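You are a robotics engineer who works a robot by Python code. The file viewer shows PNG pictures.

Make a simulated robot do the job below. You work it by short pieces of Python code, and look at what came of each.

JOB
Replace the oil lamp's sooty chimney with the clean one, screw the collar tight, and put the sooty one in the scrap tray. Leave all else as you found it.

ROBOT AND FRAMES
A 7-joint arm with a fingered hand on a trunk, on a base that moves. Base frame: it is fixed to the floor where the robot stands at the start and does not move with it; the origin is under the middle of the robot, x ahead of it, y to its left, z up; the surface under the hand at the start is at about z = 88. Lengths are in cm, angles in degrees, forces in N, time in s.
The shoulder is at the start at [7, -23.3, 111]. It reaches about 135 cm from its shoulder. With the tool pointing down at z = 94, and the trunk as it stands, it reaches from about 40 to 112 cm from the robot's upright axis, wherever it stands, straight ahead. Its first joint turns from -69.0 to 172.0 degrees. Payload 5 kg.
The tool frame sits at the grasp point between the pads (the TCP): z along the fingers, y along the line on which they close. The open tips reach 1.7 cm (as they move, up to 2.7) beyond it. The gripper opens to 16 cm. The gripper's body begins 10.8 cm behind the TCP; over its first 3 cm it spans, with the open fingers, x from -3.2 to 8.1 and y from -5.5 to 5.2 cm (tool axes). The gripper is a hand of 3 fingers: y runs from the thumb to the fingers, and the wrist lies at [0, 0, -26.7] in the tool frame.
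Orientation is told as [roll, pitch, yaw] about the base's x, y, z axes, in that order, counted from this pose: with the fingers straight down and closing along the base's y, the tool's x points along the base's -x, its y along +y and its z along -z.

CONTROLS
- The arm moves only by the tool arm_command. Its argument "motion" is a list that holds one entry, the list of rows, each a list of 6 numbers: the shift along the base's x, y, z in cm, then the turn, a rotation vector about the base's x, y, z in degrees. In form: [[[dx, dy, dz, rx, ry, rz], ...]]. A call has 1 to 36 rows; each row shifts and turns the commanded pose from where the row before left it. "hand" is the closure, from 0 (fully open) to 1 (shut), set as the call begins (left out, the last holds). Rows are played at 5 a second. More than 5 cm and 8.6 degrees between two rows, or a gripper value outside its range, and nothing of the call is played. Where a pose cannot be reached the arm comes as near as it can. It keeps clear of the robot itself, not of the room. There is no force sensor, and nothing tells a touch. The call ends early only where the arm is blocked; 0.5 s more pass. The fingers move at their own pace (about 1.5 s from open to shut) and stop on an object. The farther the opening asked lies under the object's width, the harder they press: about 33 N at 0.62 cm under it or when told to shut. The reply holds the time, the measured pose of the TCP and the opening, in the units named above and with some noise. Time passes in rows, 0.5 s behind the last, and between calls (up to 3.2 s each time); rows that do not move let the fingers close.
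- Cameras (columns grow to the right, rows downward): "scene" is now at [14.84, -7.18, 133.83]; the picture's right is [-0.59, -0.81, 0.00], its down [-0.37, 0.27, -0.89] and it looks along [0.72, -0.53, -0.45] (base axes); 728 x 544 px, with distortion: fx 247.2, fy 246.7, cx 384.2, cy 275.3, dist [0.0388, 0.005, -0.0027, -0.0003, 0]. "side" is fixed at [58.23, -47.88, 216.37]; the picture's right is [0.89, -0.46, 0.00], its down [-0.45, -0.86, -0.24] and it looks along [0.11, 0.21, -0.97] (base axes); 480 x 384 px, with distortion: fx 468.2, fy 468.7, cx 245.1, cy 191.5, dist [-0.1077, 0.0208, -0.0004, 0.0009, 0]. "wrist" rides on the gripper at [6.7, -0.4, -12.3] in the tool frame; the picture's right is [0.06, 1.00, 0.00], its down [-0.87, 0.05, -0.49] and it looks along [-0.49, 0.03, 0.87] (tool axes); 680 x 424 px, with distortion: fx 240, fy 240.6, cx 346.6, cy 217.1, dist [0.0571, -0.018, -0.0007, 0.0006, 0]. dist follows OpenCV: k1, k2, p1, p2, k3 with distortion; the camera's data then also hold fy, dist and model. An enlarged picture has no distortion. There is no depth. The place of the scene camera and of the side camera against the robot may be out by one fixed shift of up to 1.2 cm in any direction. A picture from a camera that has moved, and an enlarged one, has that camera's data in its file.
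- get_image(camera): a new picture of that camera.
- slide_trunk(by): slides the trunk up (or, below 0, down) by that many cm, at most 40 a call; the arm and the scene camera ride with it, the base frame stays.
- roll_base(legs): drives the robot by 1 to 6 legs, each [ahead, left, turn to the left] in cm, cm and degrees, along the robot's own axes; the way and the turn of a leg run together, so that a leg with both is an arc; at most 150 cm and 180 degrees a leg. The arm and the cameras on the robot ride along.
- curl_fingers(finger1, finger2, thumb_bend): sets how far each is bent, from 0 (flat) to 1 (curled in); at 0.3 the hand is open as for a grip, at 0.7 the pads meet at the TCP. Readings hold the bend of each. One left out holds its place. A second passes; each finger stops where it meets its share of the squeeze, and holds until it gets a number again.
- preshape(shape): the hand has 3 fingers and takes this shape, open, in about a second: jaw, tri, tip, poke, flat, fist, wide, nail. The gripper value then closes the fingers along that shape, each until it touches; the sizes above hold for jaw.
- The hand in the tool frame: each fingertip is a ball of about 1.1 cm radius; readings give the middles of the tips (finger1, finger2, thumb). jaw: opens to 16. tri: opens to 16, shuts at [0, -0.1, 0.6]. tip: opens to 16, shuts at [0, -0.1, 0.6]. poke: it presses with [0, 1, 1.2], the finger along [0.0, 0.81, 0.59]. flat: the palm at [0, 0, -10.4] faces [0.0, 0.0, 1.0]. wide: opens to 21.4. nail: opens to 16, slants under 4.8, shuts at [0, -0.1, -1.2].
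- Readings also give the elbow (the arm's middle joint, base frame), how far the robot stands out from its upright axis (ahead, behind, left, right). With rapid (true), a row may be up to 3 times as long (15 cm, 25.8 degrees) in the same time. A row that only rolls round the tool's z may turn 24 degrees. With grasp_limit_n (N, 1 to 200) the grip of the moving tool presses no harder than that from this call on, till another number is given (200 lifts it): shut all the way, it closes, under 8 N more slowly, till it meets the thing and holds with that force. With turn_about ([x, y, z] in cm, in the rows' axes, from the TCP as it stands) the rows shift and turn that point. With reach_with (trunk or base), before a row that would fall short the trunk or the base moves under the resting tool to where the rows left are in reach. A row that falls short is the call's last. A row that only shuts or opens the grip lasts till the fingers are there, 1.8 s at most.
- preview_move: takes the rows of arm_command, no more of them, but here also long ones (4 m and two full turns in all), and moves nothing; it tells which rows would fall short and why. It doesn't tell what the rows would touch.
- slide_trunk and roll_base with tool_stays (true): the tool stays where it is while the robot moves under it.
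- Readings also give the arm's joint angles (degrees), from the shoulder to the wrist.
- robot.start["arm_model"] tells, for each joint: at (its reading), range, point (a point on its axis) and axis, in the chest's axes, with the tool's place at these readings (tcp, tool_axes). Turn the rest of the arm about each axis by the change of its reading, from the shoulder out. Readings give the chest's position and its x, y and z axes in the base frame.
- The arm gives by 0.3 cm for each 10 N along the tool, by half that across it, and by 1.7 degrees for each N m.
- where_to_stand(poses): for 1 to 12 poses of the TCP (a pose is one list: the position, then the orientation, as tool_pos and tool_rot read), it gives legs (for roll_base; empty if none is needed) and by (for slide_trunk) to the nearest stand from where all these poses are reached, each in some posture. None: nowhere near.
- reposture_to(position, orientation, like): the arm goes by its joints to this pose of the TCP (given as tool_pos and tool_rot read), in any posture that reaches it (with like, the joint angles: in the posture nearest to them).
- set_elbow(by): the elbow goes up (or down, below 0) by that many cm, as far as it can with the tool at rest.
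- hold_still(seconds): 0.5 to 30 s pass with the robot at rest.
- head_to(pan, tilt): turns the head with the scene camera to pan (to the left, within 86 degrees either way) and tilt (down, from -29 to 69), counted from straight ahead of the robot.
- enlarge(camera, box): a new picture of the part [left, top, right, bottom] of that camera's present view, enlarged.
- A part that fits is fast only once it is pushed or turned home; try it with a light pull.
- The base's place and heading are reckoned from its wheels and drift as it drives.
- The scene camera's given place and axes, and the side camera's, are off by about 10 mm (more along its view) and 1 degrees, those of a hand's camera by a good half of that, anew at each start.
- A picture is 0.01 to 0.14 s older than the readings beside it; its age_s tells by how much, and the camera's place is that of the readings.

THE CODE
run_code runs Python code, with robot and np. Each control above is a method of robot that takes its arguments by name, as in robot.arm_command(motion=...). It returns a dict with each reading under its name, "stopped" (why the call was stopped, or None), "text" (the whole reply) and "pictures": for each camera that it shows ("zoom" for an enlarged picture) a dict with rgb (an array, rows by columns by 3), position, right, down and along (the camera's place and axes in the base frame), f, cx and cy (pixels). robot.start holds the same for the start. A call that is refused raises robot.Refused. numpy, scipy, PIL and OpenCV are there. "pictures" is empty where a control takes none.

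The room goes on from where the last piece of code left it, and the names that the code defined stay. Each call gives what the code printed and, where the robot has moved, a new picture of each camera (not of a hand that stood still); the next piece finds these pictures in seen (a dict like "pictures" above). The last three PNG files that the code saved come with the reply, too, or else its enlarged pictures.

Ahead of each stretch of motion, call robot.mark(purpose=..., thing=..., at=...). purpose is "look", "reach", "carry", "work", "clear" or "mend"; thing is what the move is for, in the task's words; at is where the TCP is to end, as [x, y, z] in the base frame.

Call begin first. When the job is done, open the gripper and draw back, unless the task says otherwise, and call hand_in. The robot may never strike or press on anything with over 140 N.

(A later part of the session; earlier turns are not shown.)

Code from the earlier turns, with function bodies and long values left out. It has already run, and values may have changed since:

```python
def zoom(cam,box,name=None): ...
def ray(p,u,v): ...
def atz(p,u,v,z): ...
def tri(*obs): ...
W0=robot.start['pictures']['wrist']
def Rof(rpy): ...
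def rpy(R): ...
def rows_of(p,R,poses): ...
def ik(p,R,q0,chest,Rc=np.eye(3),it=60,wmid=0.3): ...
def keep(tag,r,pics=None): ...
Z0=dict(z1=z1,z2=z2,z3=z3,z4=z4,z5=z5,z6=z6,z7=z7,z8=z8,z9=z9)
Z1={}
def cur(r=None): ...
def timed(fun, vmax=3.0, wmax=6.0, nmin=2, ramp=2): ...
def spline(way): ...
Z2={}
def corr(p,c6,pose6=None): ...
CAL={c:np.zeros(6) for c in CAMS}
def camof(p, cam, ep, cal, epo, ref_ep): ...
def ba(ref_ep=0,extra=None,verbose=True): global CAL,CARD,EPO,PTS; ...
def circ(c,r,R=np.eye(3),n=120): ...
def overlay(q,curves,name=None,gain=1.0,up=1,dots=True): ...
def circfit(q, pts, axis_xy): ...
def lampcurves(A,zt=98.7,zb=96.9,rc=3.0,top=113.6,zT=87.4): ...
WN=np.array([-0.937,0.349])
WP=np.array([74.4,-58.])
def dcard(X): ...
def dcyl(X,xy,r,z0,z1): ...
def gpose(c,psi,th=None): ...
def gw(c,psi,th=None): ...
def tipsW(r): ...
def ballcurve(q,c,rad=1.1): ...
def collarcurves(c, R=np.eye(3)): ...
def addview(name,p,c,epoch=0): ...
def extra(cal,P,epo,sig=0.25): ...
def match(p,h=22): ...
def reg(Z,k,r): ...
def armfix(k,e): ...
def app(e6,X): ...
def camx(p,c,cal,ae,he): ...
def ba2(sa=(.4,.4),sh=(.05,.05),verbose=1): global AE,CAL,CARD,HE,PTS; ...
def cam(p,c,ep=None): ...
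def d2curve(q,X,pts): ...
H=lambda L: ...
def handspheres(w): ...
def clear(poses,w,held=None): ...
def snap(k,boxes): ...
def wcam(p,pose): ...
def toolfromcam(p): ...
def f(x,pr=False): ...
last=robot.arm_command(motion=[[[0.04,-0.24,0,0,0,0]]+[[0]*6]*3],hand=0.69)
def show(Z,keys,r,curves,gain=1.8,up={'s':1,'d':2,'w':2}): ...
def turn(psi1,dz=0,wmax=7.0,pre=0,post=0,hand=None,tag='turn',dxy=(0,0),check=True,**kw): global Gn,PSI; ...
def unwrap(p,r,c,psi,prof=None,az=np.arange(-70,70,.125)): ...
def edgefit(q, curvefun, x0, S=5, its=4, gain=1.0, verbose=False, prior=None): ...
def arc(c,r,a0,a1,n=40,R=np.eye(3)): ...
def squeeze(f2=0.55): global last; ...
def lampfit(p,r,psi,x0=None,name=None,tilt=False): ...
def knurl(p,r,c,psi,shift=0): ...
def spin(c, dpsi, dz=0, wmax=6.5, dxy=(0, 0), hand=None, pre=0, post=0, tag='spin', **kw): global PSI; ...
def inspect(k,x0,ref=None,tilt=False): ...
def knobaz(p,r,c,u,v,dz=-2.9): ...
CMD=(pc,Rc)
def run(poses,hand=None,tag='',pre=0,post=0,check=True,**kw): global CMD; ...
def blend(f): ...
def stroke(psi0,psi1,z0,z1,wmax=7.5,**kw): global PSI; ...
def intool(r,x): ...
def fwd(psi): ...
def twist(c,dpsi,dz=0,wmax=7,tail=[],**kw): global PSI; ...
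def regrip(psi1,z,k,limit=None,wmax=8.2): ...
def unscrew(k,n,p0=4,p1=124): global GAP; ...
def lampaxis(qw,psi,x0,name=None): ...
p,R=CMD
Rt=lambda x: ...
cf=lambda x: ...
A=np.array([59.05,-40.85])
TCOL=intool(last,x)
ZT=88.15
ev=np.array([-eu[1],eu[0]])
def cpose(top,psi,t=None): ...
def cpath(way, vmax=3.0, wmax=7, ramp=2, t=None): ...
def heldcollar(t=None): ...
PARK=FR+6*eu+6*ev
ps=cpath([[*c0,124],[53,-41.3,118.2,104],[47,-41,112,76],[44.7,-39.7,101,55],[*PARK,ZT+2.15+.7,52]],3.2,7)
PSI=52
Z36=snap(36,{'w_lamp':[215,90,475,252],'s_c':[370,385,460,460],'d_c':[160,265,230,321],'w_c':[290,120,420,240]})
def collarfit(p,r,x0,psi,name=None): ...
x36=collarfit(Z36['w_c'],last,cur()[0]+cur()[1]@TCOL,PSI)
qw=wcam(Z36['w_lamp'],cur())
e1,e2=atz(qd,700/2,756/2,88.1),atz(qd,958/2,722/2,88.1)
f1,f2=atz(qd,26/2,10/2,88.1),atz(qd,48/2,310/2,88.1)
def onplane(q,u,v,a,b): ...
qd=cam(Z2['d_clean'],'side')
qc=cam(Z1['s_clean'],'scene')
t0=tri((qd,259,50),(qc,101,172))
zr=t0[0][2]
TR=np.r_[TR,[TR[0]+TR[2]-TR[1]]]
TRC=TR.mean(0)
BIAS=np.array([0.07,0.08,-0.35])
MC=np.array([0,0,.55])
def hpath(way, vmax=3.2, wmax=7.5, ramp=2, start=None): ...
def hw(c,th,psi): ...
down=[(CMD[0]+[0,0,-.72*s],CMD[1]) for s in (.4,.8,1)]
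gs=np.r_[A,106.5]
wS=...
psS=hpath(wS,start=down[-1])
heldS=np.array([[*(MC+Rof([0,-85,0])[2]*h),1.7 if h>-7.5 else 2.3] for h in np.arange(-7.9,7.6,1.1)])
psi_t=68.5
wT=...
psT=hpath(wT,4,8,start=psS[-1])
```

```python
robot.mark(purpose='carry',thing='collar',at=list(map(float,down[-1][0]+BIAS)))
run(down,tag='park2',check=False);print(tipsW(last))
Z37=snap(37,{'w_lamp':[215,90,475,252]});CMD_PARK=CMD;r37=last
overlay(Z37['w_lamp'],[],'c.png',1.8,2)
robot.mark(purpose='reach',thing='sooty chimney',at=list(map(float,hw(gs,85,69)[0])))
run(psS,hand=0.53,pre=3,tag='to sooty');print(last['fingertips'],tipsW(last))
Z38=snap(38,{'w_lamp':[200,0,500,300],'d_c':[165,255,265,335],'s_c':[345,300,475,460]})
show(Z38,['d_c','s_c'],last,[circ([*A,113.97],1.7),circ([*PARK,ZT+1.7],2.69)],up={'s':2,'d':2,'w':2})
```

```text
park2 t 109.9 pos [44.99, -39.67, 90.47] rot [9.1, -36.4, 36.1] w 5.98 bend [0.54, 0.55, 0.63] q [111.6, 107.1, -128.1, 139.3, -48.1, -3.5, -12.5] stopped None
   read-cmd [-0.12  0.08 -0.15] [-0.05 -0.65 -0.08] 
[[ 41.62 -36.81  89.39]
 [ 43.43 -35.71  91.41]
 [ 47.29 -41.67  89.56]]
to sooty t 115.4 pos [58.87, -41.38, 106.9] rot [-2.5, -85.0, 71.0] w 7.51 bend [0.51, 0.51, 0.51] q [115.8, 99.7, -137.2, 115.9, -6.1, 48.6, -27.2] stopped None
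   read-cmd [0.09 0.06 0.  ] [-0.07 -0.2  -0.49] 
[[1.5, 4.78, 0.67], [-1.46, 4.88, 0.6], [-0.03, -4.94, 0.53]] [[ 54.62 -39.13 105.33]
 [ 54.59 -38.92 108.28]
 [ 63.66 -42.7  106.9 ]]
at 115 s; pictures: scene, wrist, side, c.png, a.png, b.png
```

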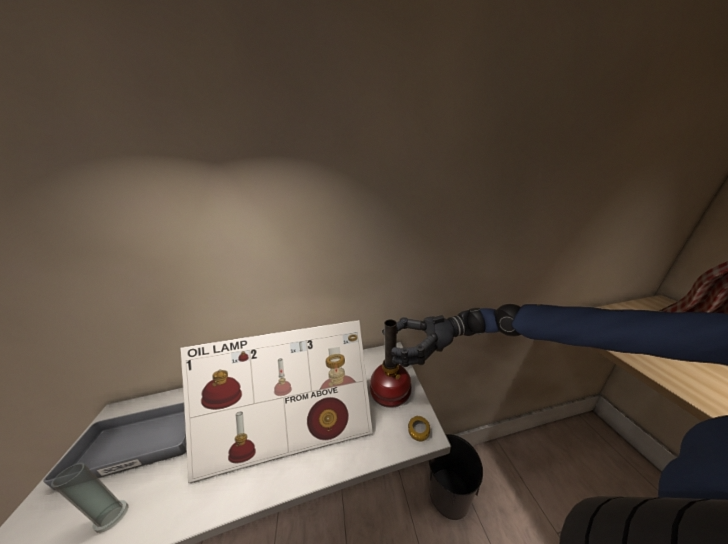

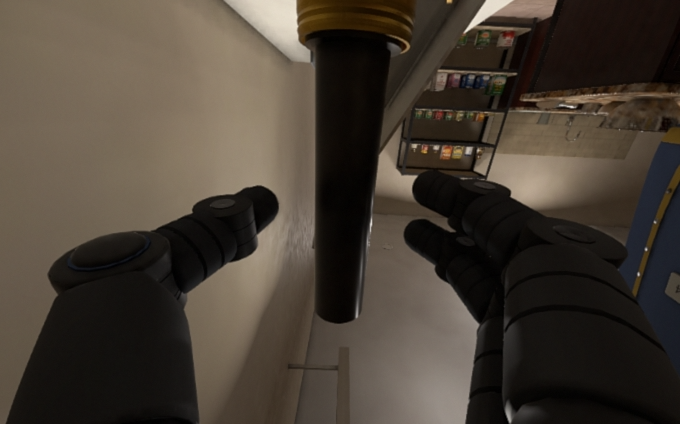

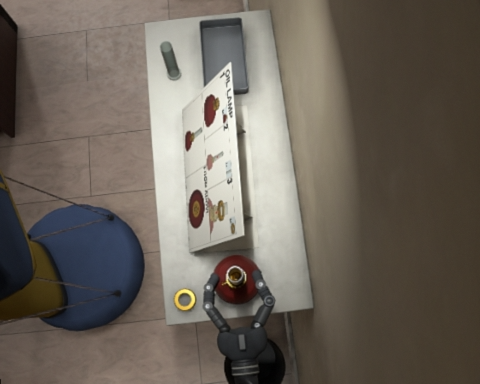

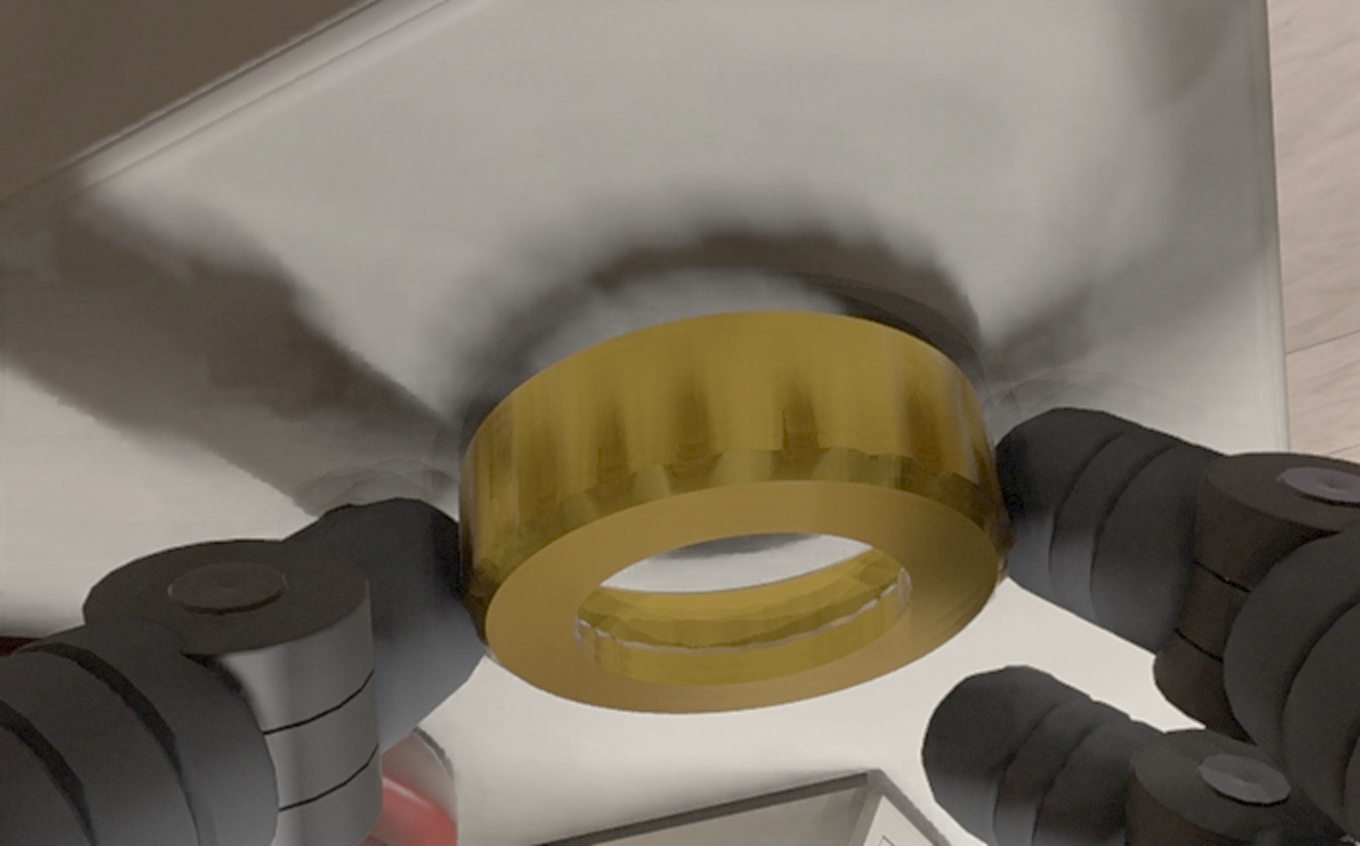

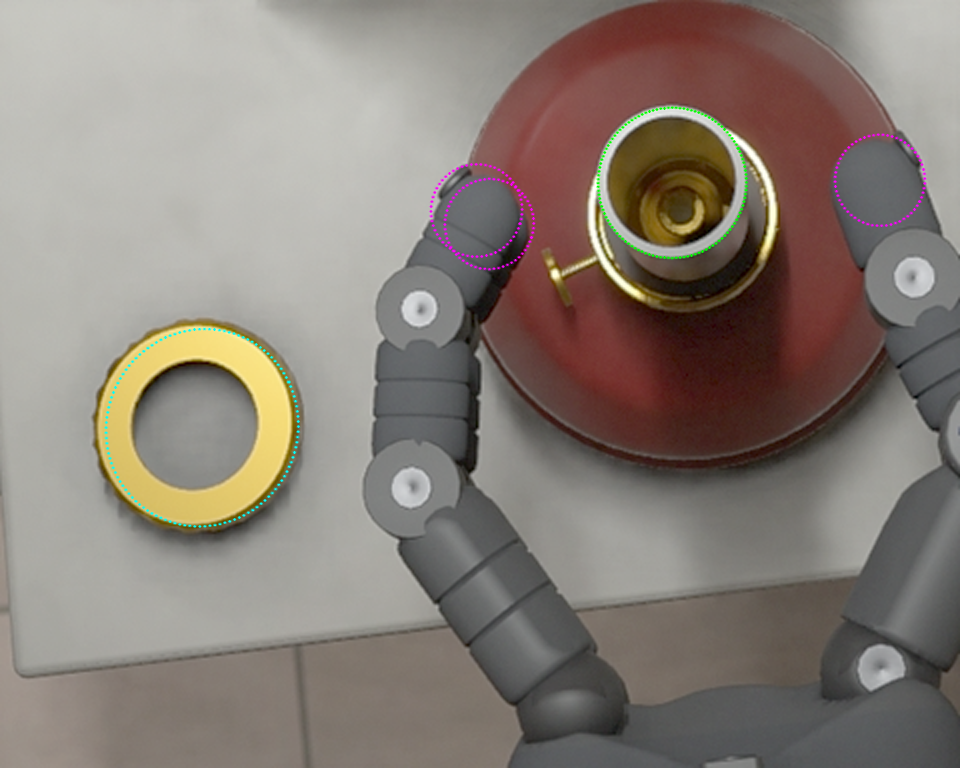

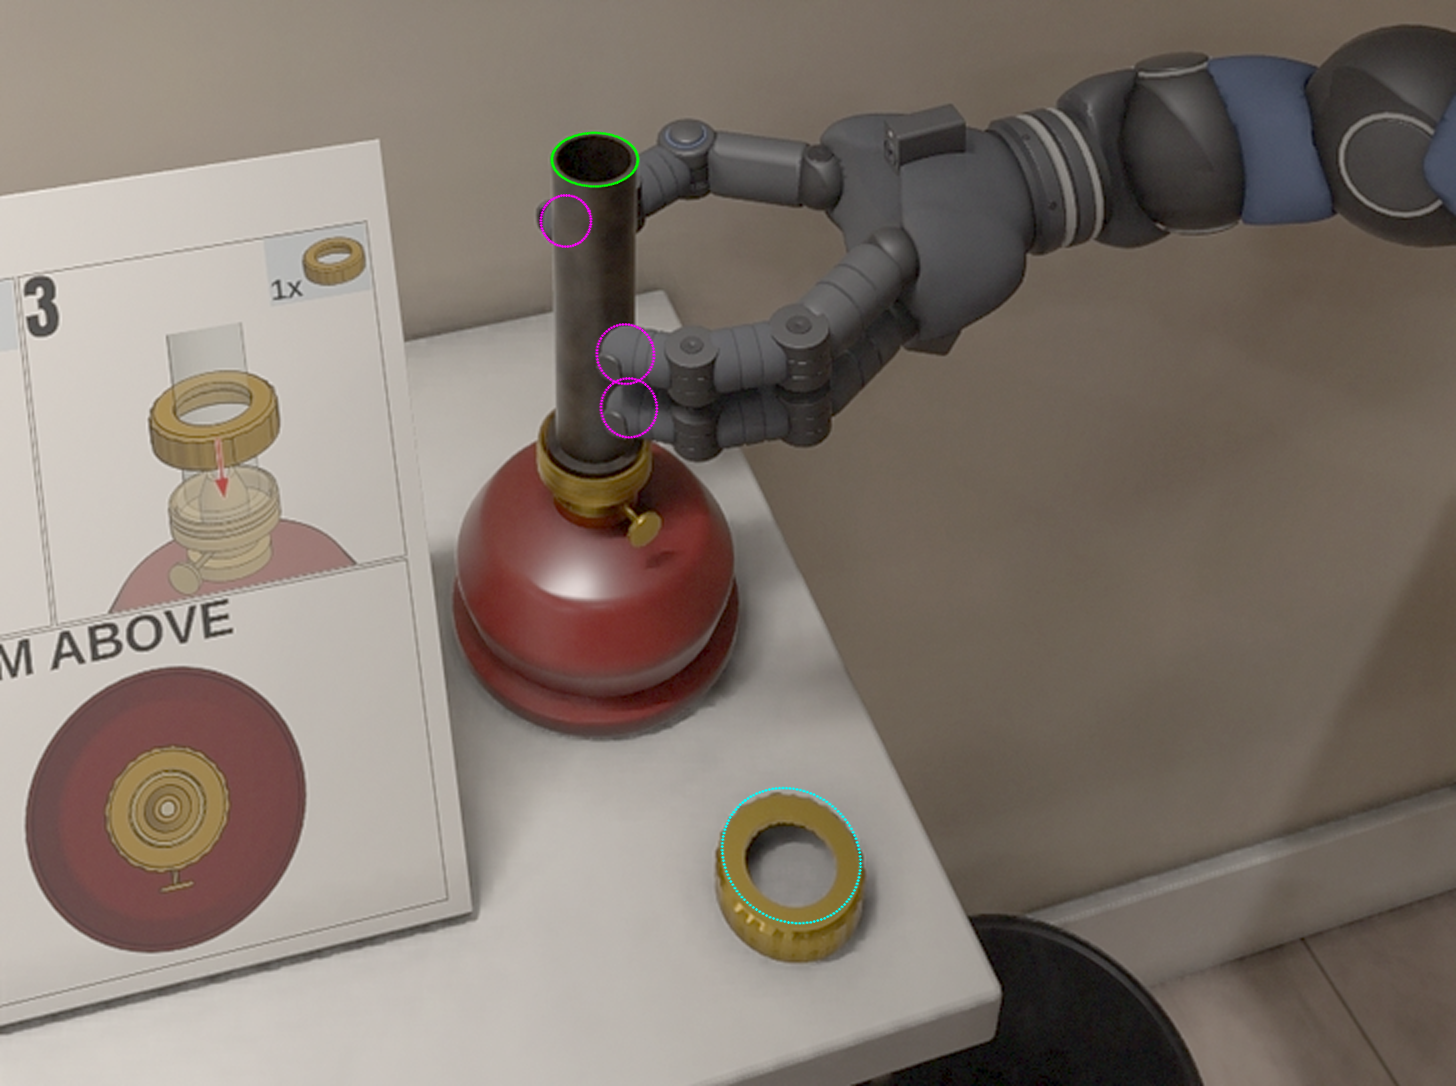

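```python
BIAS=np.array([0.08,0.07,-0.1])
Z38['w_seat']=zoom('wrist',[280,0,430,94]);Z38['d_seat']=zoom('side',[216,261,256,293]);Z38['s_park']=zoom('scene',[400,410,440,445]);Z38['d_park']=zoom('side',[165,284,205,316]);reg(Z38,38,last)
robot.mark(purpose='reach',thing='sooty chimney',at=last['tool_pos'])
last=robot.arm_command(motion=[[[0]*6]],hand=1.0,grasp_limit_n=10);keep('grip sooty',last);print(last['time'],last['grip_width'],last['fingertips'],last['tool_pos'])
assert 2.8<last['grip_width']<3.7
robot.mark(purpose='carry',thing='sooty chimney',at=[*map(float,TRC[:2]),90.5])
p,R=CMD;run(timed(lambda s:(p+[0,0,5.5*s],R),1.6,6),tag='lift sooty');print(last['fingertips'])
Z39=snap(39,{'w_lamp':[200,0,500,330],'d_c':[205,250,275,306],'s_c':[355,295,435,395]})
overlay(Z39['s_c'],[],'a.png',1.8,2);overlay(Z39['d_c'],[],'b.png',1.3,2);overlay(Z38['w_seat'],[],'c.png',1.8,1);
```

```text
117.5 2.71 [[1.48, 2.64, 0.69], [-1.49, 2.7, 0.68], [-0.01, -2.51, 0.48]] [58.86, -41.38, 106.87]
Traceback (most recent call last):
  File "code63", line 6, in <module>
    assert 2.8<last['grip_width']<3.7
           ^^^^^^^^^^^^^^^^^^^^^^^^^^
AssertionError
at 118 s; pictures: scene, wrist, side, 268_zoom.png, 269_zoom.png, 270_zoom.png
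```

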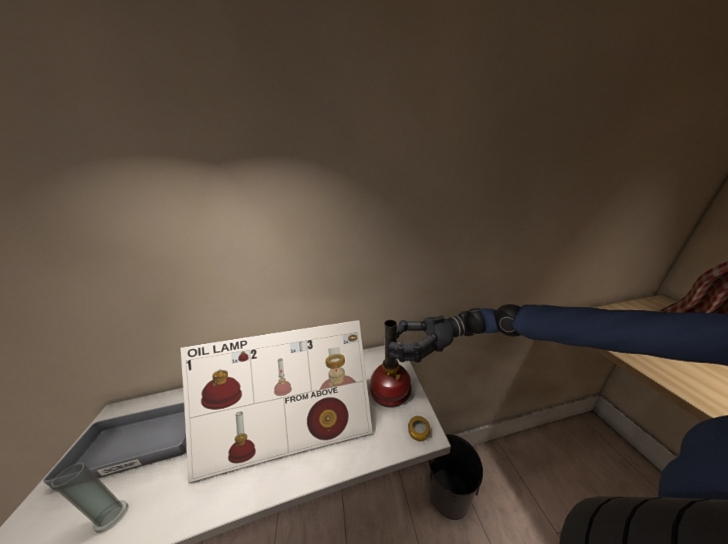

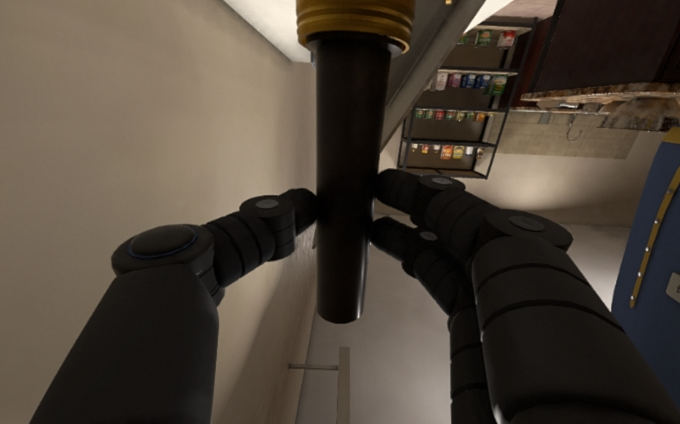

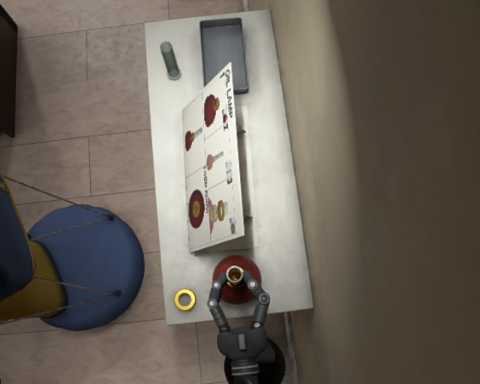

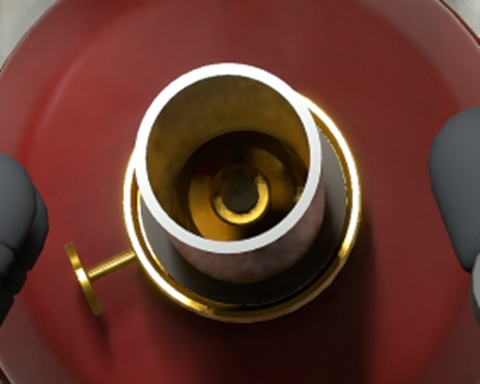

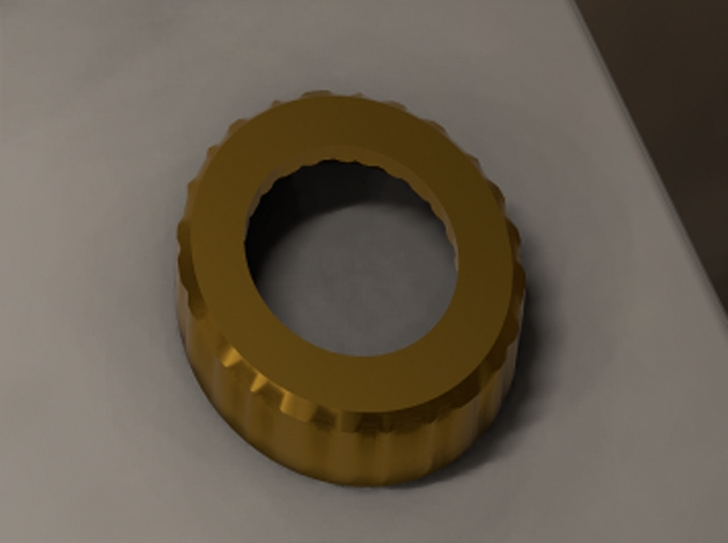

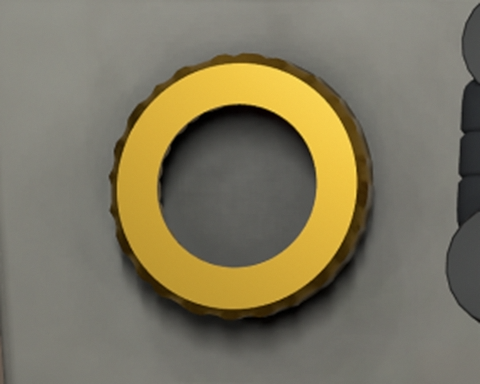

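```python
robot.mark(purpose='carry',thing='sooty chimney',at=[*map(float,TRC[:2]),90.5])
p,R=CMD;run(timed(lambda s:(p+[0,0,5.5*s],R),1.6,6),tag='lift sooty');print(last['fingertips'])
Z39=snap(39,{'w_lamp':[200,0,500,330],'d_c':[205,250,275,306],'s_c':[355,295,435,395],'s_seat':[372,350,412,385]})
overlay(Z39['s_c'],[],'a.png',1.8,2);overlay(Z39['d_c'],[],'b.png',1.3,2);overlay(Z39['w_lamp'],[],'c.png',2.2,2);
```

```text
lift sooty t 119.1 pos [58.85, -41.45, 112.32] rot [-1.5, -85.3, 70.1] w 2.78 bend [0.62, 0.62, 0.64] q [107.3, 100.6, -124.1, 118.2, -6.5, 48.3, -22.7] stopped None
   read-cmd [ 0.07 -0.01 -0.08] [ 0.24 -0.22 -0.39] 
[[1.48, 2.64, 0.69], [-1.49, 2.7, 0.68], [-0.03, -2.42, 0.5]]
at 119 s; pictures: scene, wrist, side, a.png, b.png, c.png
```

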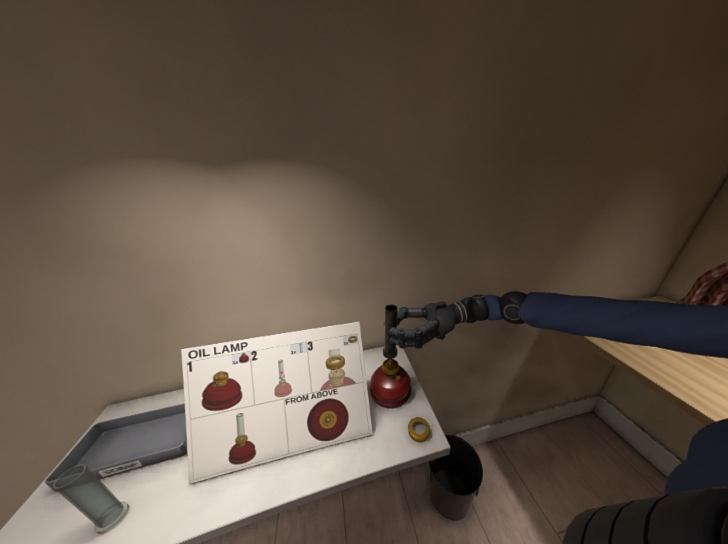

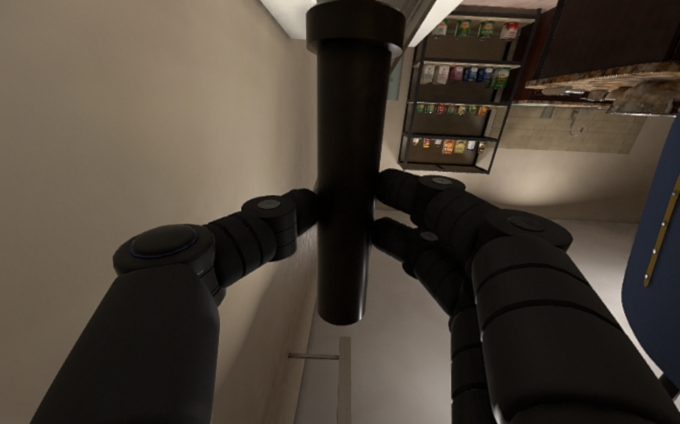

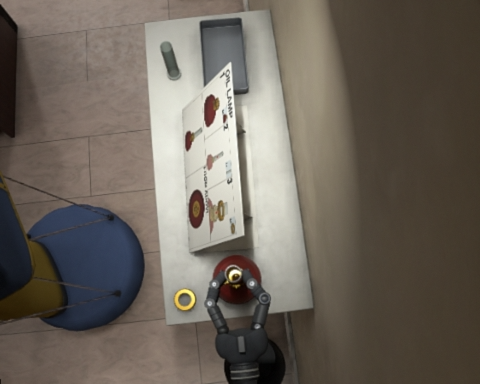

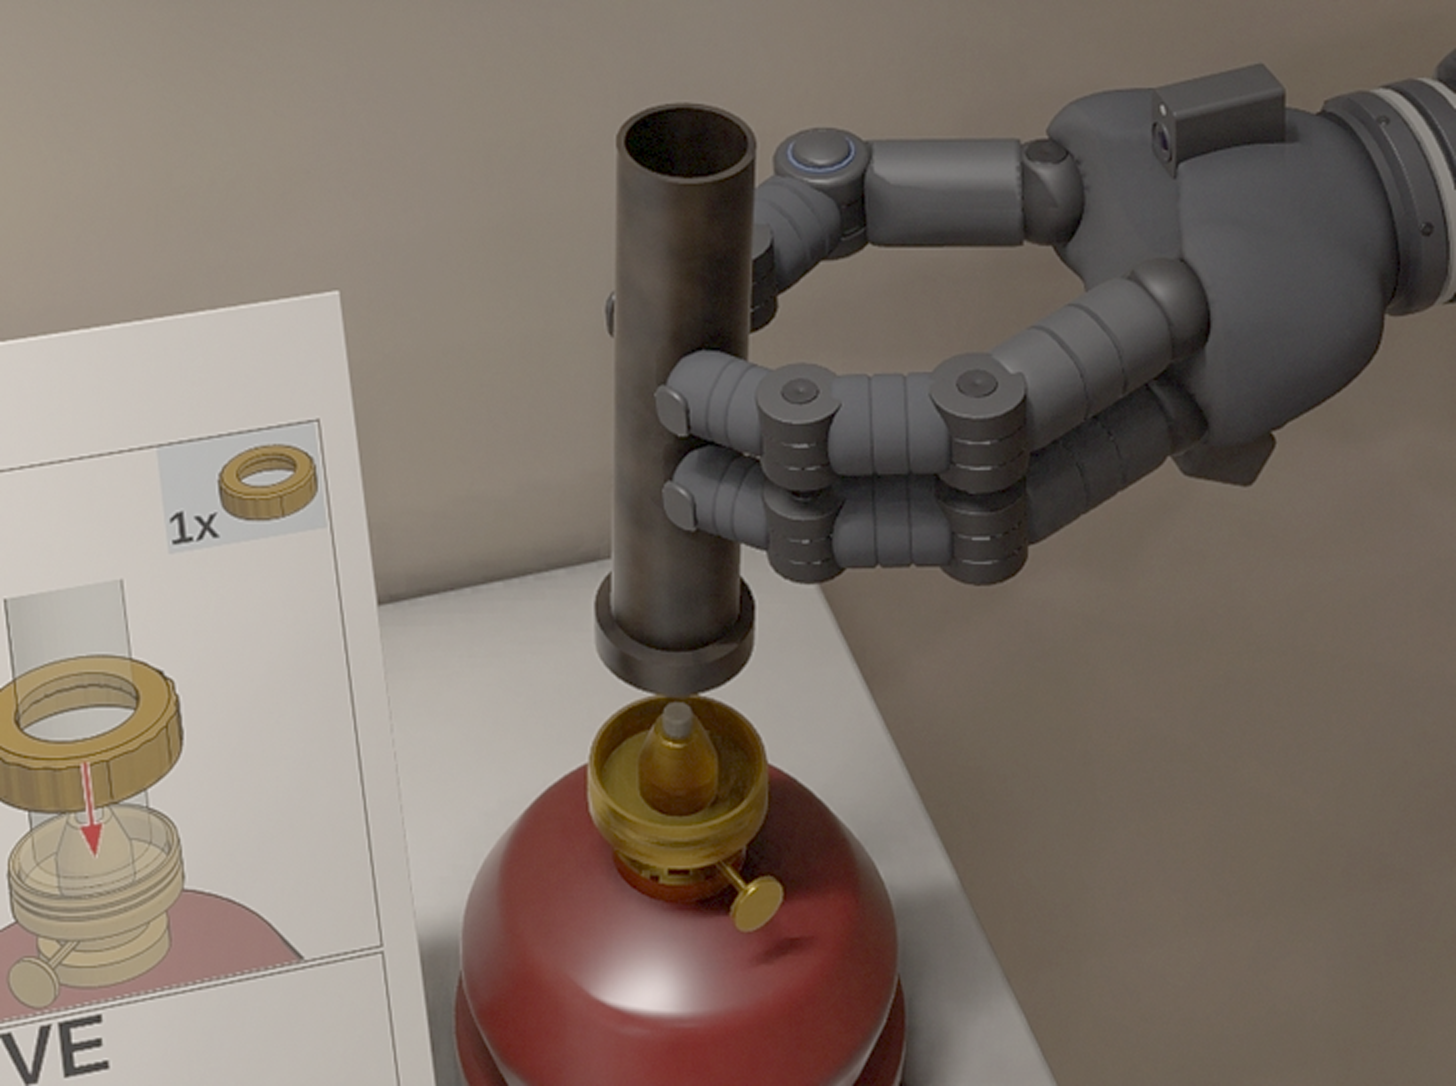

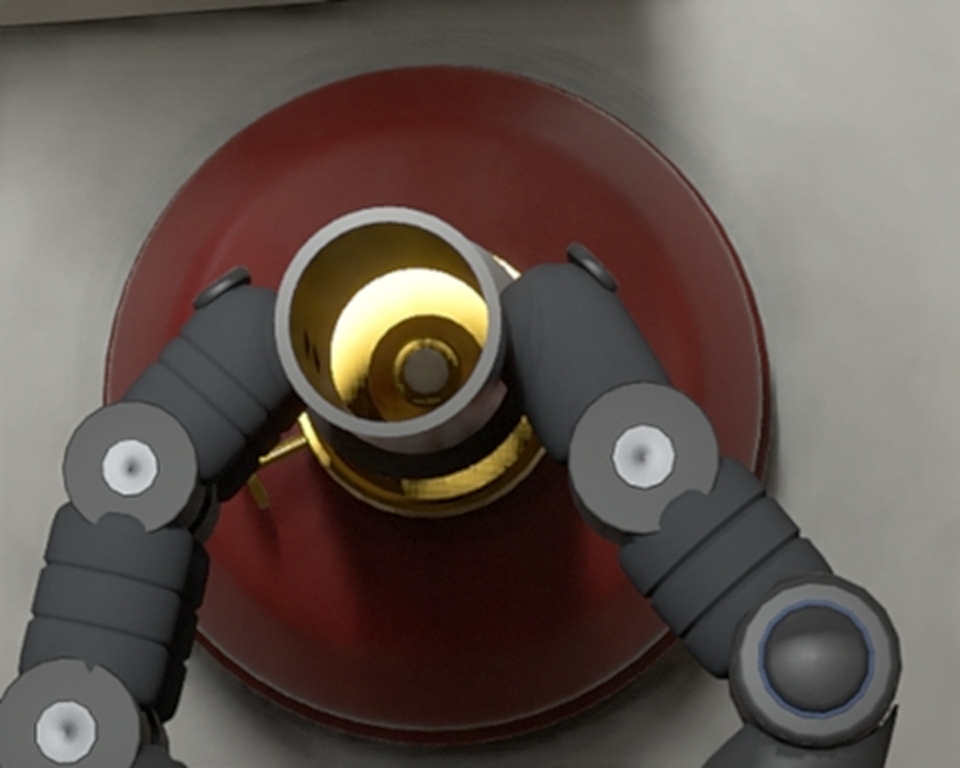

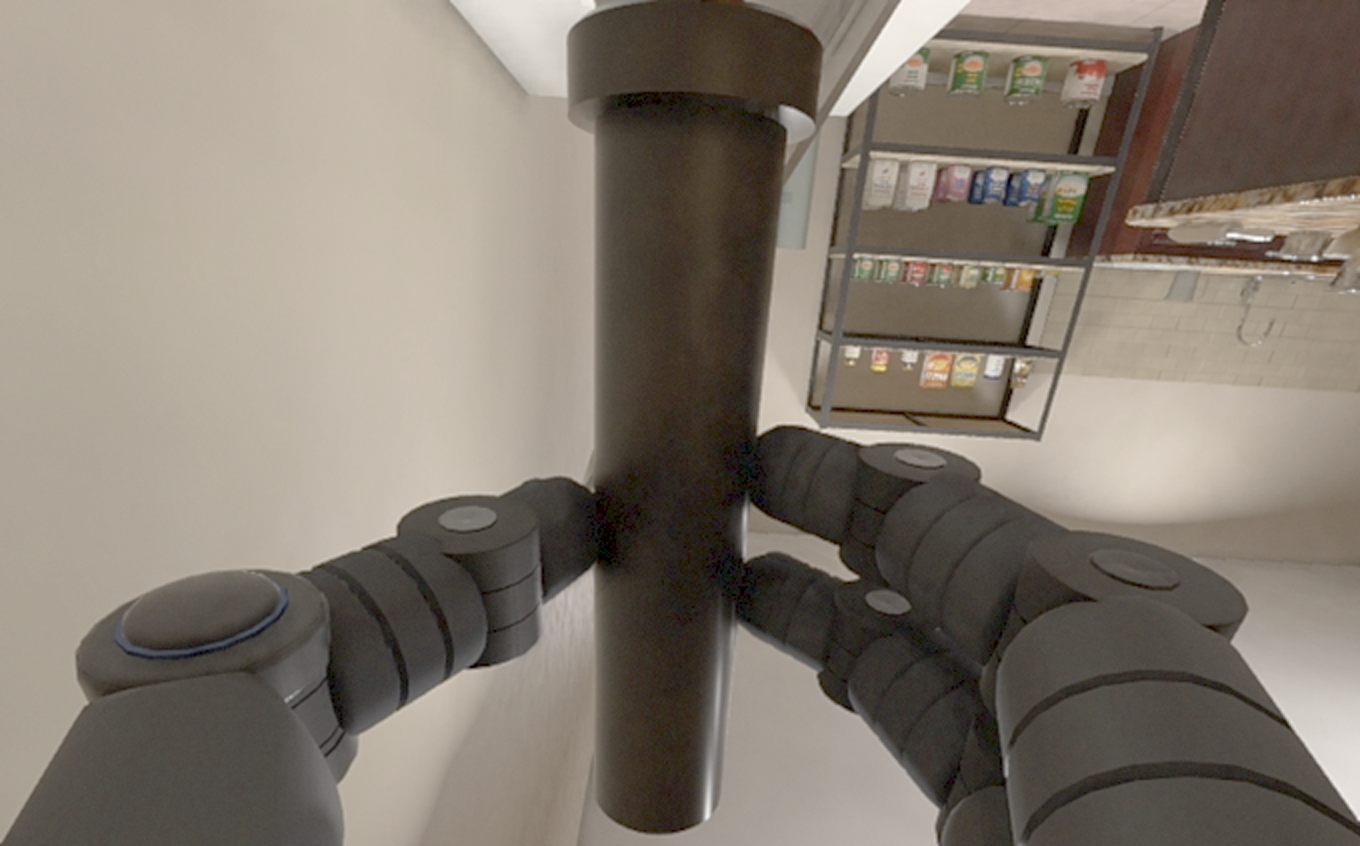

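```python
def full(z,ref):
    q=dict(ref);q.update({k:z[k] for k in('position','right','down','along')});return q
qa=corr(full(Z38['w_lamp'],W0),CAL['wrist']);qb=corr(full(Z39['w_lamp'],W0),CAL['wrist'])
for a,b in (((288,367),(287,355)),((344,348),(345,337))): print(tri((qa,*a),(qb,*b)))
o,d=ray(qb,287,355);print('on wall',o+d*((WP-o[:2])@WN)/(d[:2]@WN))
# chimney in the hand, from the hand camera
q=wcam(Z39['w_lamp'],cur());overlay(q,[circ([*A,z],r) for z,r in ((103.85,2.15),(104.85,2.15),(119.45,1.7))],'a.png',2.2,2)
heldS=np.array([[*(MC+Rof([0,-85,0])[2]*h),1.7 if h>-7.5 else 2.3] for h in np.arange(-8.2,7.2,1.05)])
TC2=TRC[:2]+.6*ev
wT=[hw(np.r_[A,118]+[0.2,.5,0],72,69),hw([63,-30,123],35,69),hw([74,-4,123],6,68),hw([84,17.5,119],-4,67.6),hw([*TC2,106],-5,67.6),hw([*TC2,95.5],-5,67.6)]
psT=hpath(wT,4,8);print(len(psT),clear(psT[3:],3.0,heldS))
q=np.array(last['joint angles']);ch=np.array(last['chest position'])
for P in psT[::3]+psT[-1:]:
    q,e1,e2,pts=ik(*P,q,ch,wmid=.05);fa=np.array([pts[3]+(pts[4]-pts[3])*t for t in np.linspace(0,1,12)])
    print(np.round(P[0]),np.round(q),'elbow',np.round(pts[3]),'j5',np.round(pts[4]),'forearm-card',dcard(fa).min().round(1))
print(robot.preview_move(motion=[rows_of(*CMD,psT)])['text'])
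```

```text
(array([ 86.99,  -8.97, 179.5 ]), array([0.46, 0.46]))
(array([ 75.68,  14.34, 192.35]), array([0.35, 0.35]))
on wall [ 97.75   4.69 202.72]
28 {'card': (2.2, 4), 'wall': (10.4, 20), 'chim': (-2.8, 0), 'collar': (10.6, 0), 'body': (14.9, 0), 'knob': (12.9, 0), 'clean': (7.3, 22), 'table': (5.1, 24)}
[ 59. -41. 114.] [  99.  100. -114.  118.   -8.   48.  -22.] elbow [  1. -80. 131.] j5 [ 41. -69. 120.] forearm-card 42.2
[ 60. -39. 120.] [100.  96. -92. 123. -41.  39. -20.] elbow [  5. -80. 133.] j5 [ 44. -65. 138.] forearm-card 43.2
[ 62. -32. 123.] [108.  78. -85. 124. -68.  28. -10.] elbow [ 21. -78. 138.] j5 [ 51. -50. 151.] forearm-card 42.0
[ 67. -21. 124.] [121.  55. -99. 120. -73.  24.   3.] elbow [ 37. -68. 151.] j5 [ 58. -32. 156.] forearm-card 41.8
[ 71. -10. 124.] [ 128.   35. -111.  110.  -69.   28.   10.] elbow [ 45. -53. 162.] j5 [ 64. -15. 158.] forearm-card 43.6
[ 76.   1. 123.] [ 130.   17. -118.   97.  -67.   35.   12.] elbow [ 50. -37. 167.] j5 [ 70.  -0. 158.] forearm-card 43.6
[ 81.  11. 122.] [ 128.    0. -123.   80.  -66.   44.    9.] elbow [ 52. -21. 166.] j5 [ 75.  13. 156.] forearm-card 42.1
[ 85.  19. 116.] [ 122.  -12. -129.   65.  -67.   48.    6.] elbow [ 54.  -9. 160.] j5 [ 79.  23. 149.] forearm-card 38.3
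[ 85.  20. 104.] [ 113.  -13. -128.   63.  -66.   40.    7.] elbow [ 57.  -9. 152.] j5 [ 81.  24. 138.] forearm-card 29.2
[85. 20. 96.] [ 107.  -12. -127.   62.  -66.   34.    7.] elbow [ 59.  -9. 146.] j5 [ 82.  24. 131.] forearm-card 23.1
[85. 20. 96.] [ 106.  -12. -126.   62.  -67.   33.    6.] elbow [ 60.  -9. 146.] j5 [ 82.  24. 131.] forearm-card 23.0
every row is in reach
fingertips at the last pose, as now bent (base frame): [[82.4, 19.2, 95.3], [83.4, 22.1, 95.2], [87.6, 18.8, 95.4]]
at 119 s; pictures: scene, wrist, side, a.png
```

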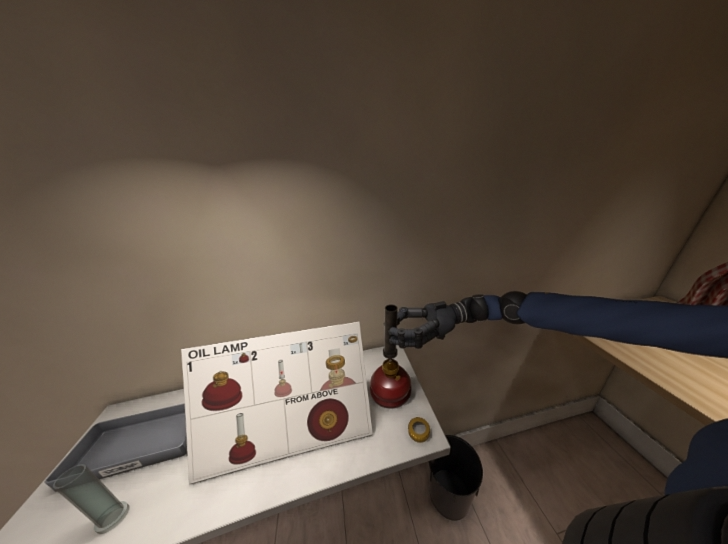

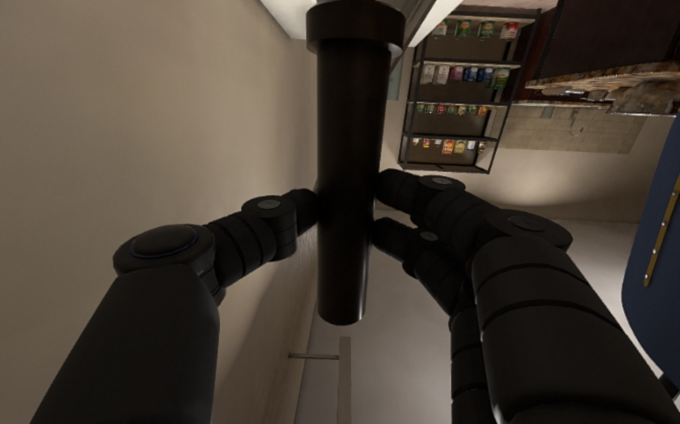

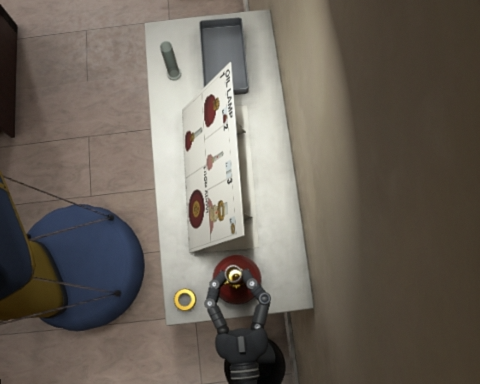

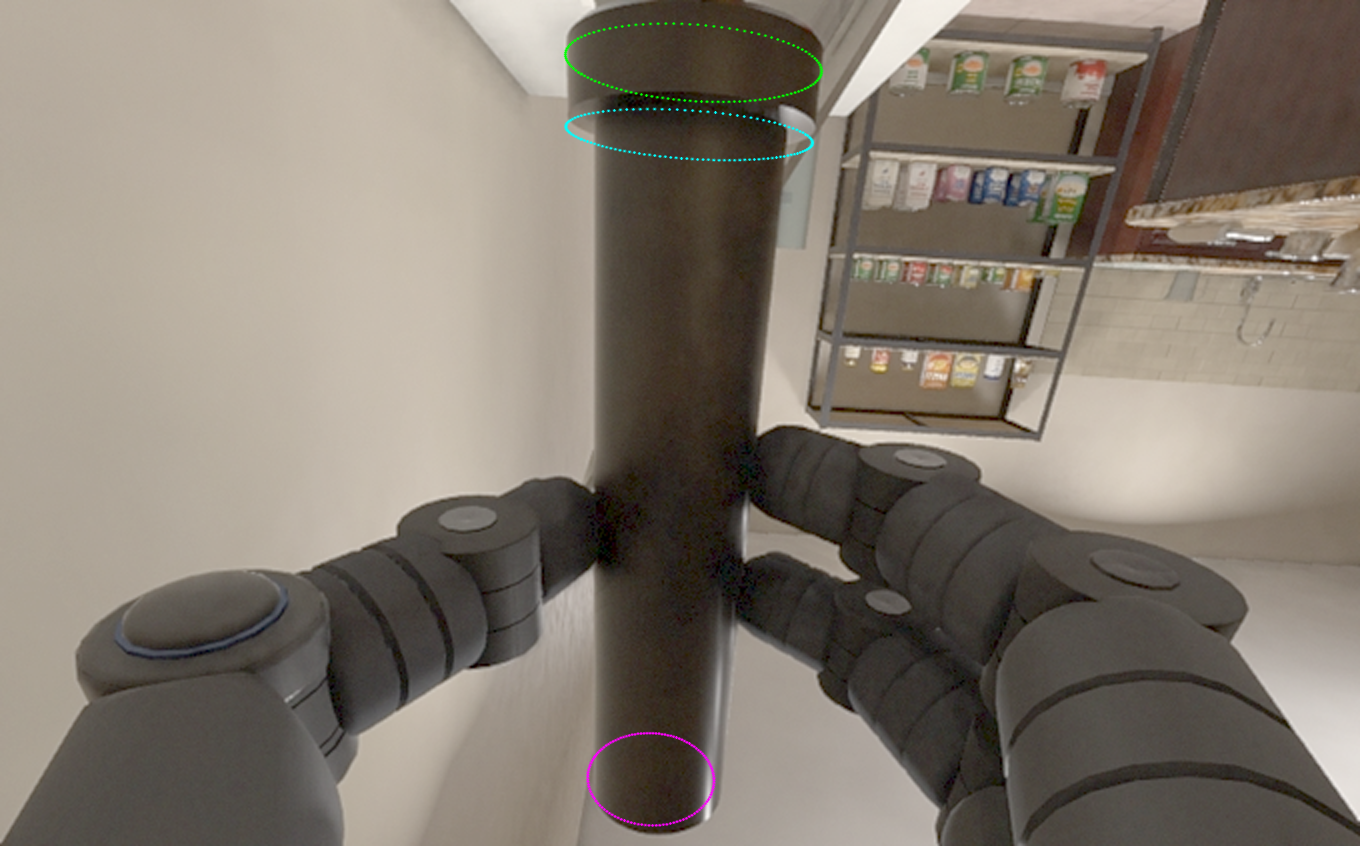

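```python
wT=[hw(np.r_[A,119]+[0.1,.2,0],73,69),hw([62.5,-31,125],36,69),hw([74,-4,124],6,68),hw([84,18,119.5],-4,67.6),hw([*TC2,106],-5,67.6),hw([*TC2,92.0],-4.5,67.6)]
psT=hpath(wT,4,8,ramp=3);cl=clear(psT[4:],3.0,heldS);print(len(psT),cl);assert cl['card'][0]>3
robot.mark(purpose='carry',thing='sooty chimney',at=[*map(float,TC2),91.0])
run(psT,tag='to tray');print(last['fingertips'],tipsW(last))
Z40=snap(40,{'w_tray':[180,0,520,380],'d_tray':[150,5,270,101],'s_tray':[40,370,200,540]})
cv=[np.concatenate([np.linspace(TR[i],TR[(i+1)%4],60) for i in range(4)])]
show(Z40,['w_tray','d_tray','s_tray'],last,cv,up={'s':2,'d':2,'w':2})
```

```text
31 {'card': (4.0, 4), 'wall': (10.4, 21), 'chim': (-1.7, 0), 'collar': (12.6, 0), 'body': (16.9, 0), 'knob': (14.9, 0), 'clean': (7.3, 23), 'table': (1.6, 26)}
to tray t 126.4 pos [85.33, 19.73, 92.47] rot [-0.3, 4.3, 67.7] w 2.68 bend [0.62, 0.62, 0.64] q [104.7, -10.6, -125.4, 64.6, -65.1, 28.9, 8.2] stopped None
   read-cmd [-0.09  0.04 -0.18] [ 0.07 -0.35  0.12] 
[[1.48, 2.64, 0.69], [-1.49, 2.7, 0.68], [-0.03, -2.42, 0.5]] [[82.31 19.32 91.88]
 [83.38 22.08 91.67]
 [87.57 18.8  91.98]]
at 126 s; pictures: scene, wrist, side, a.png, b.png, c.png
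```

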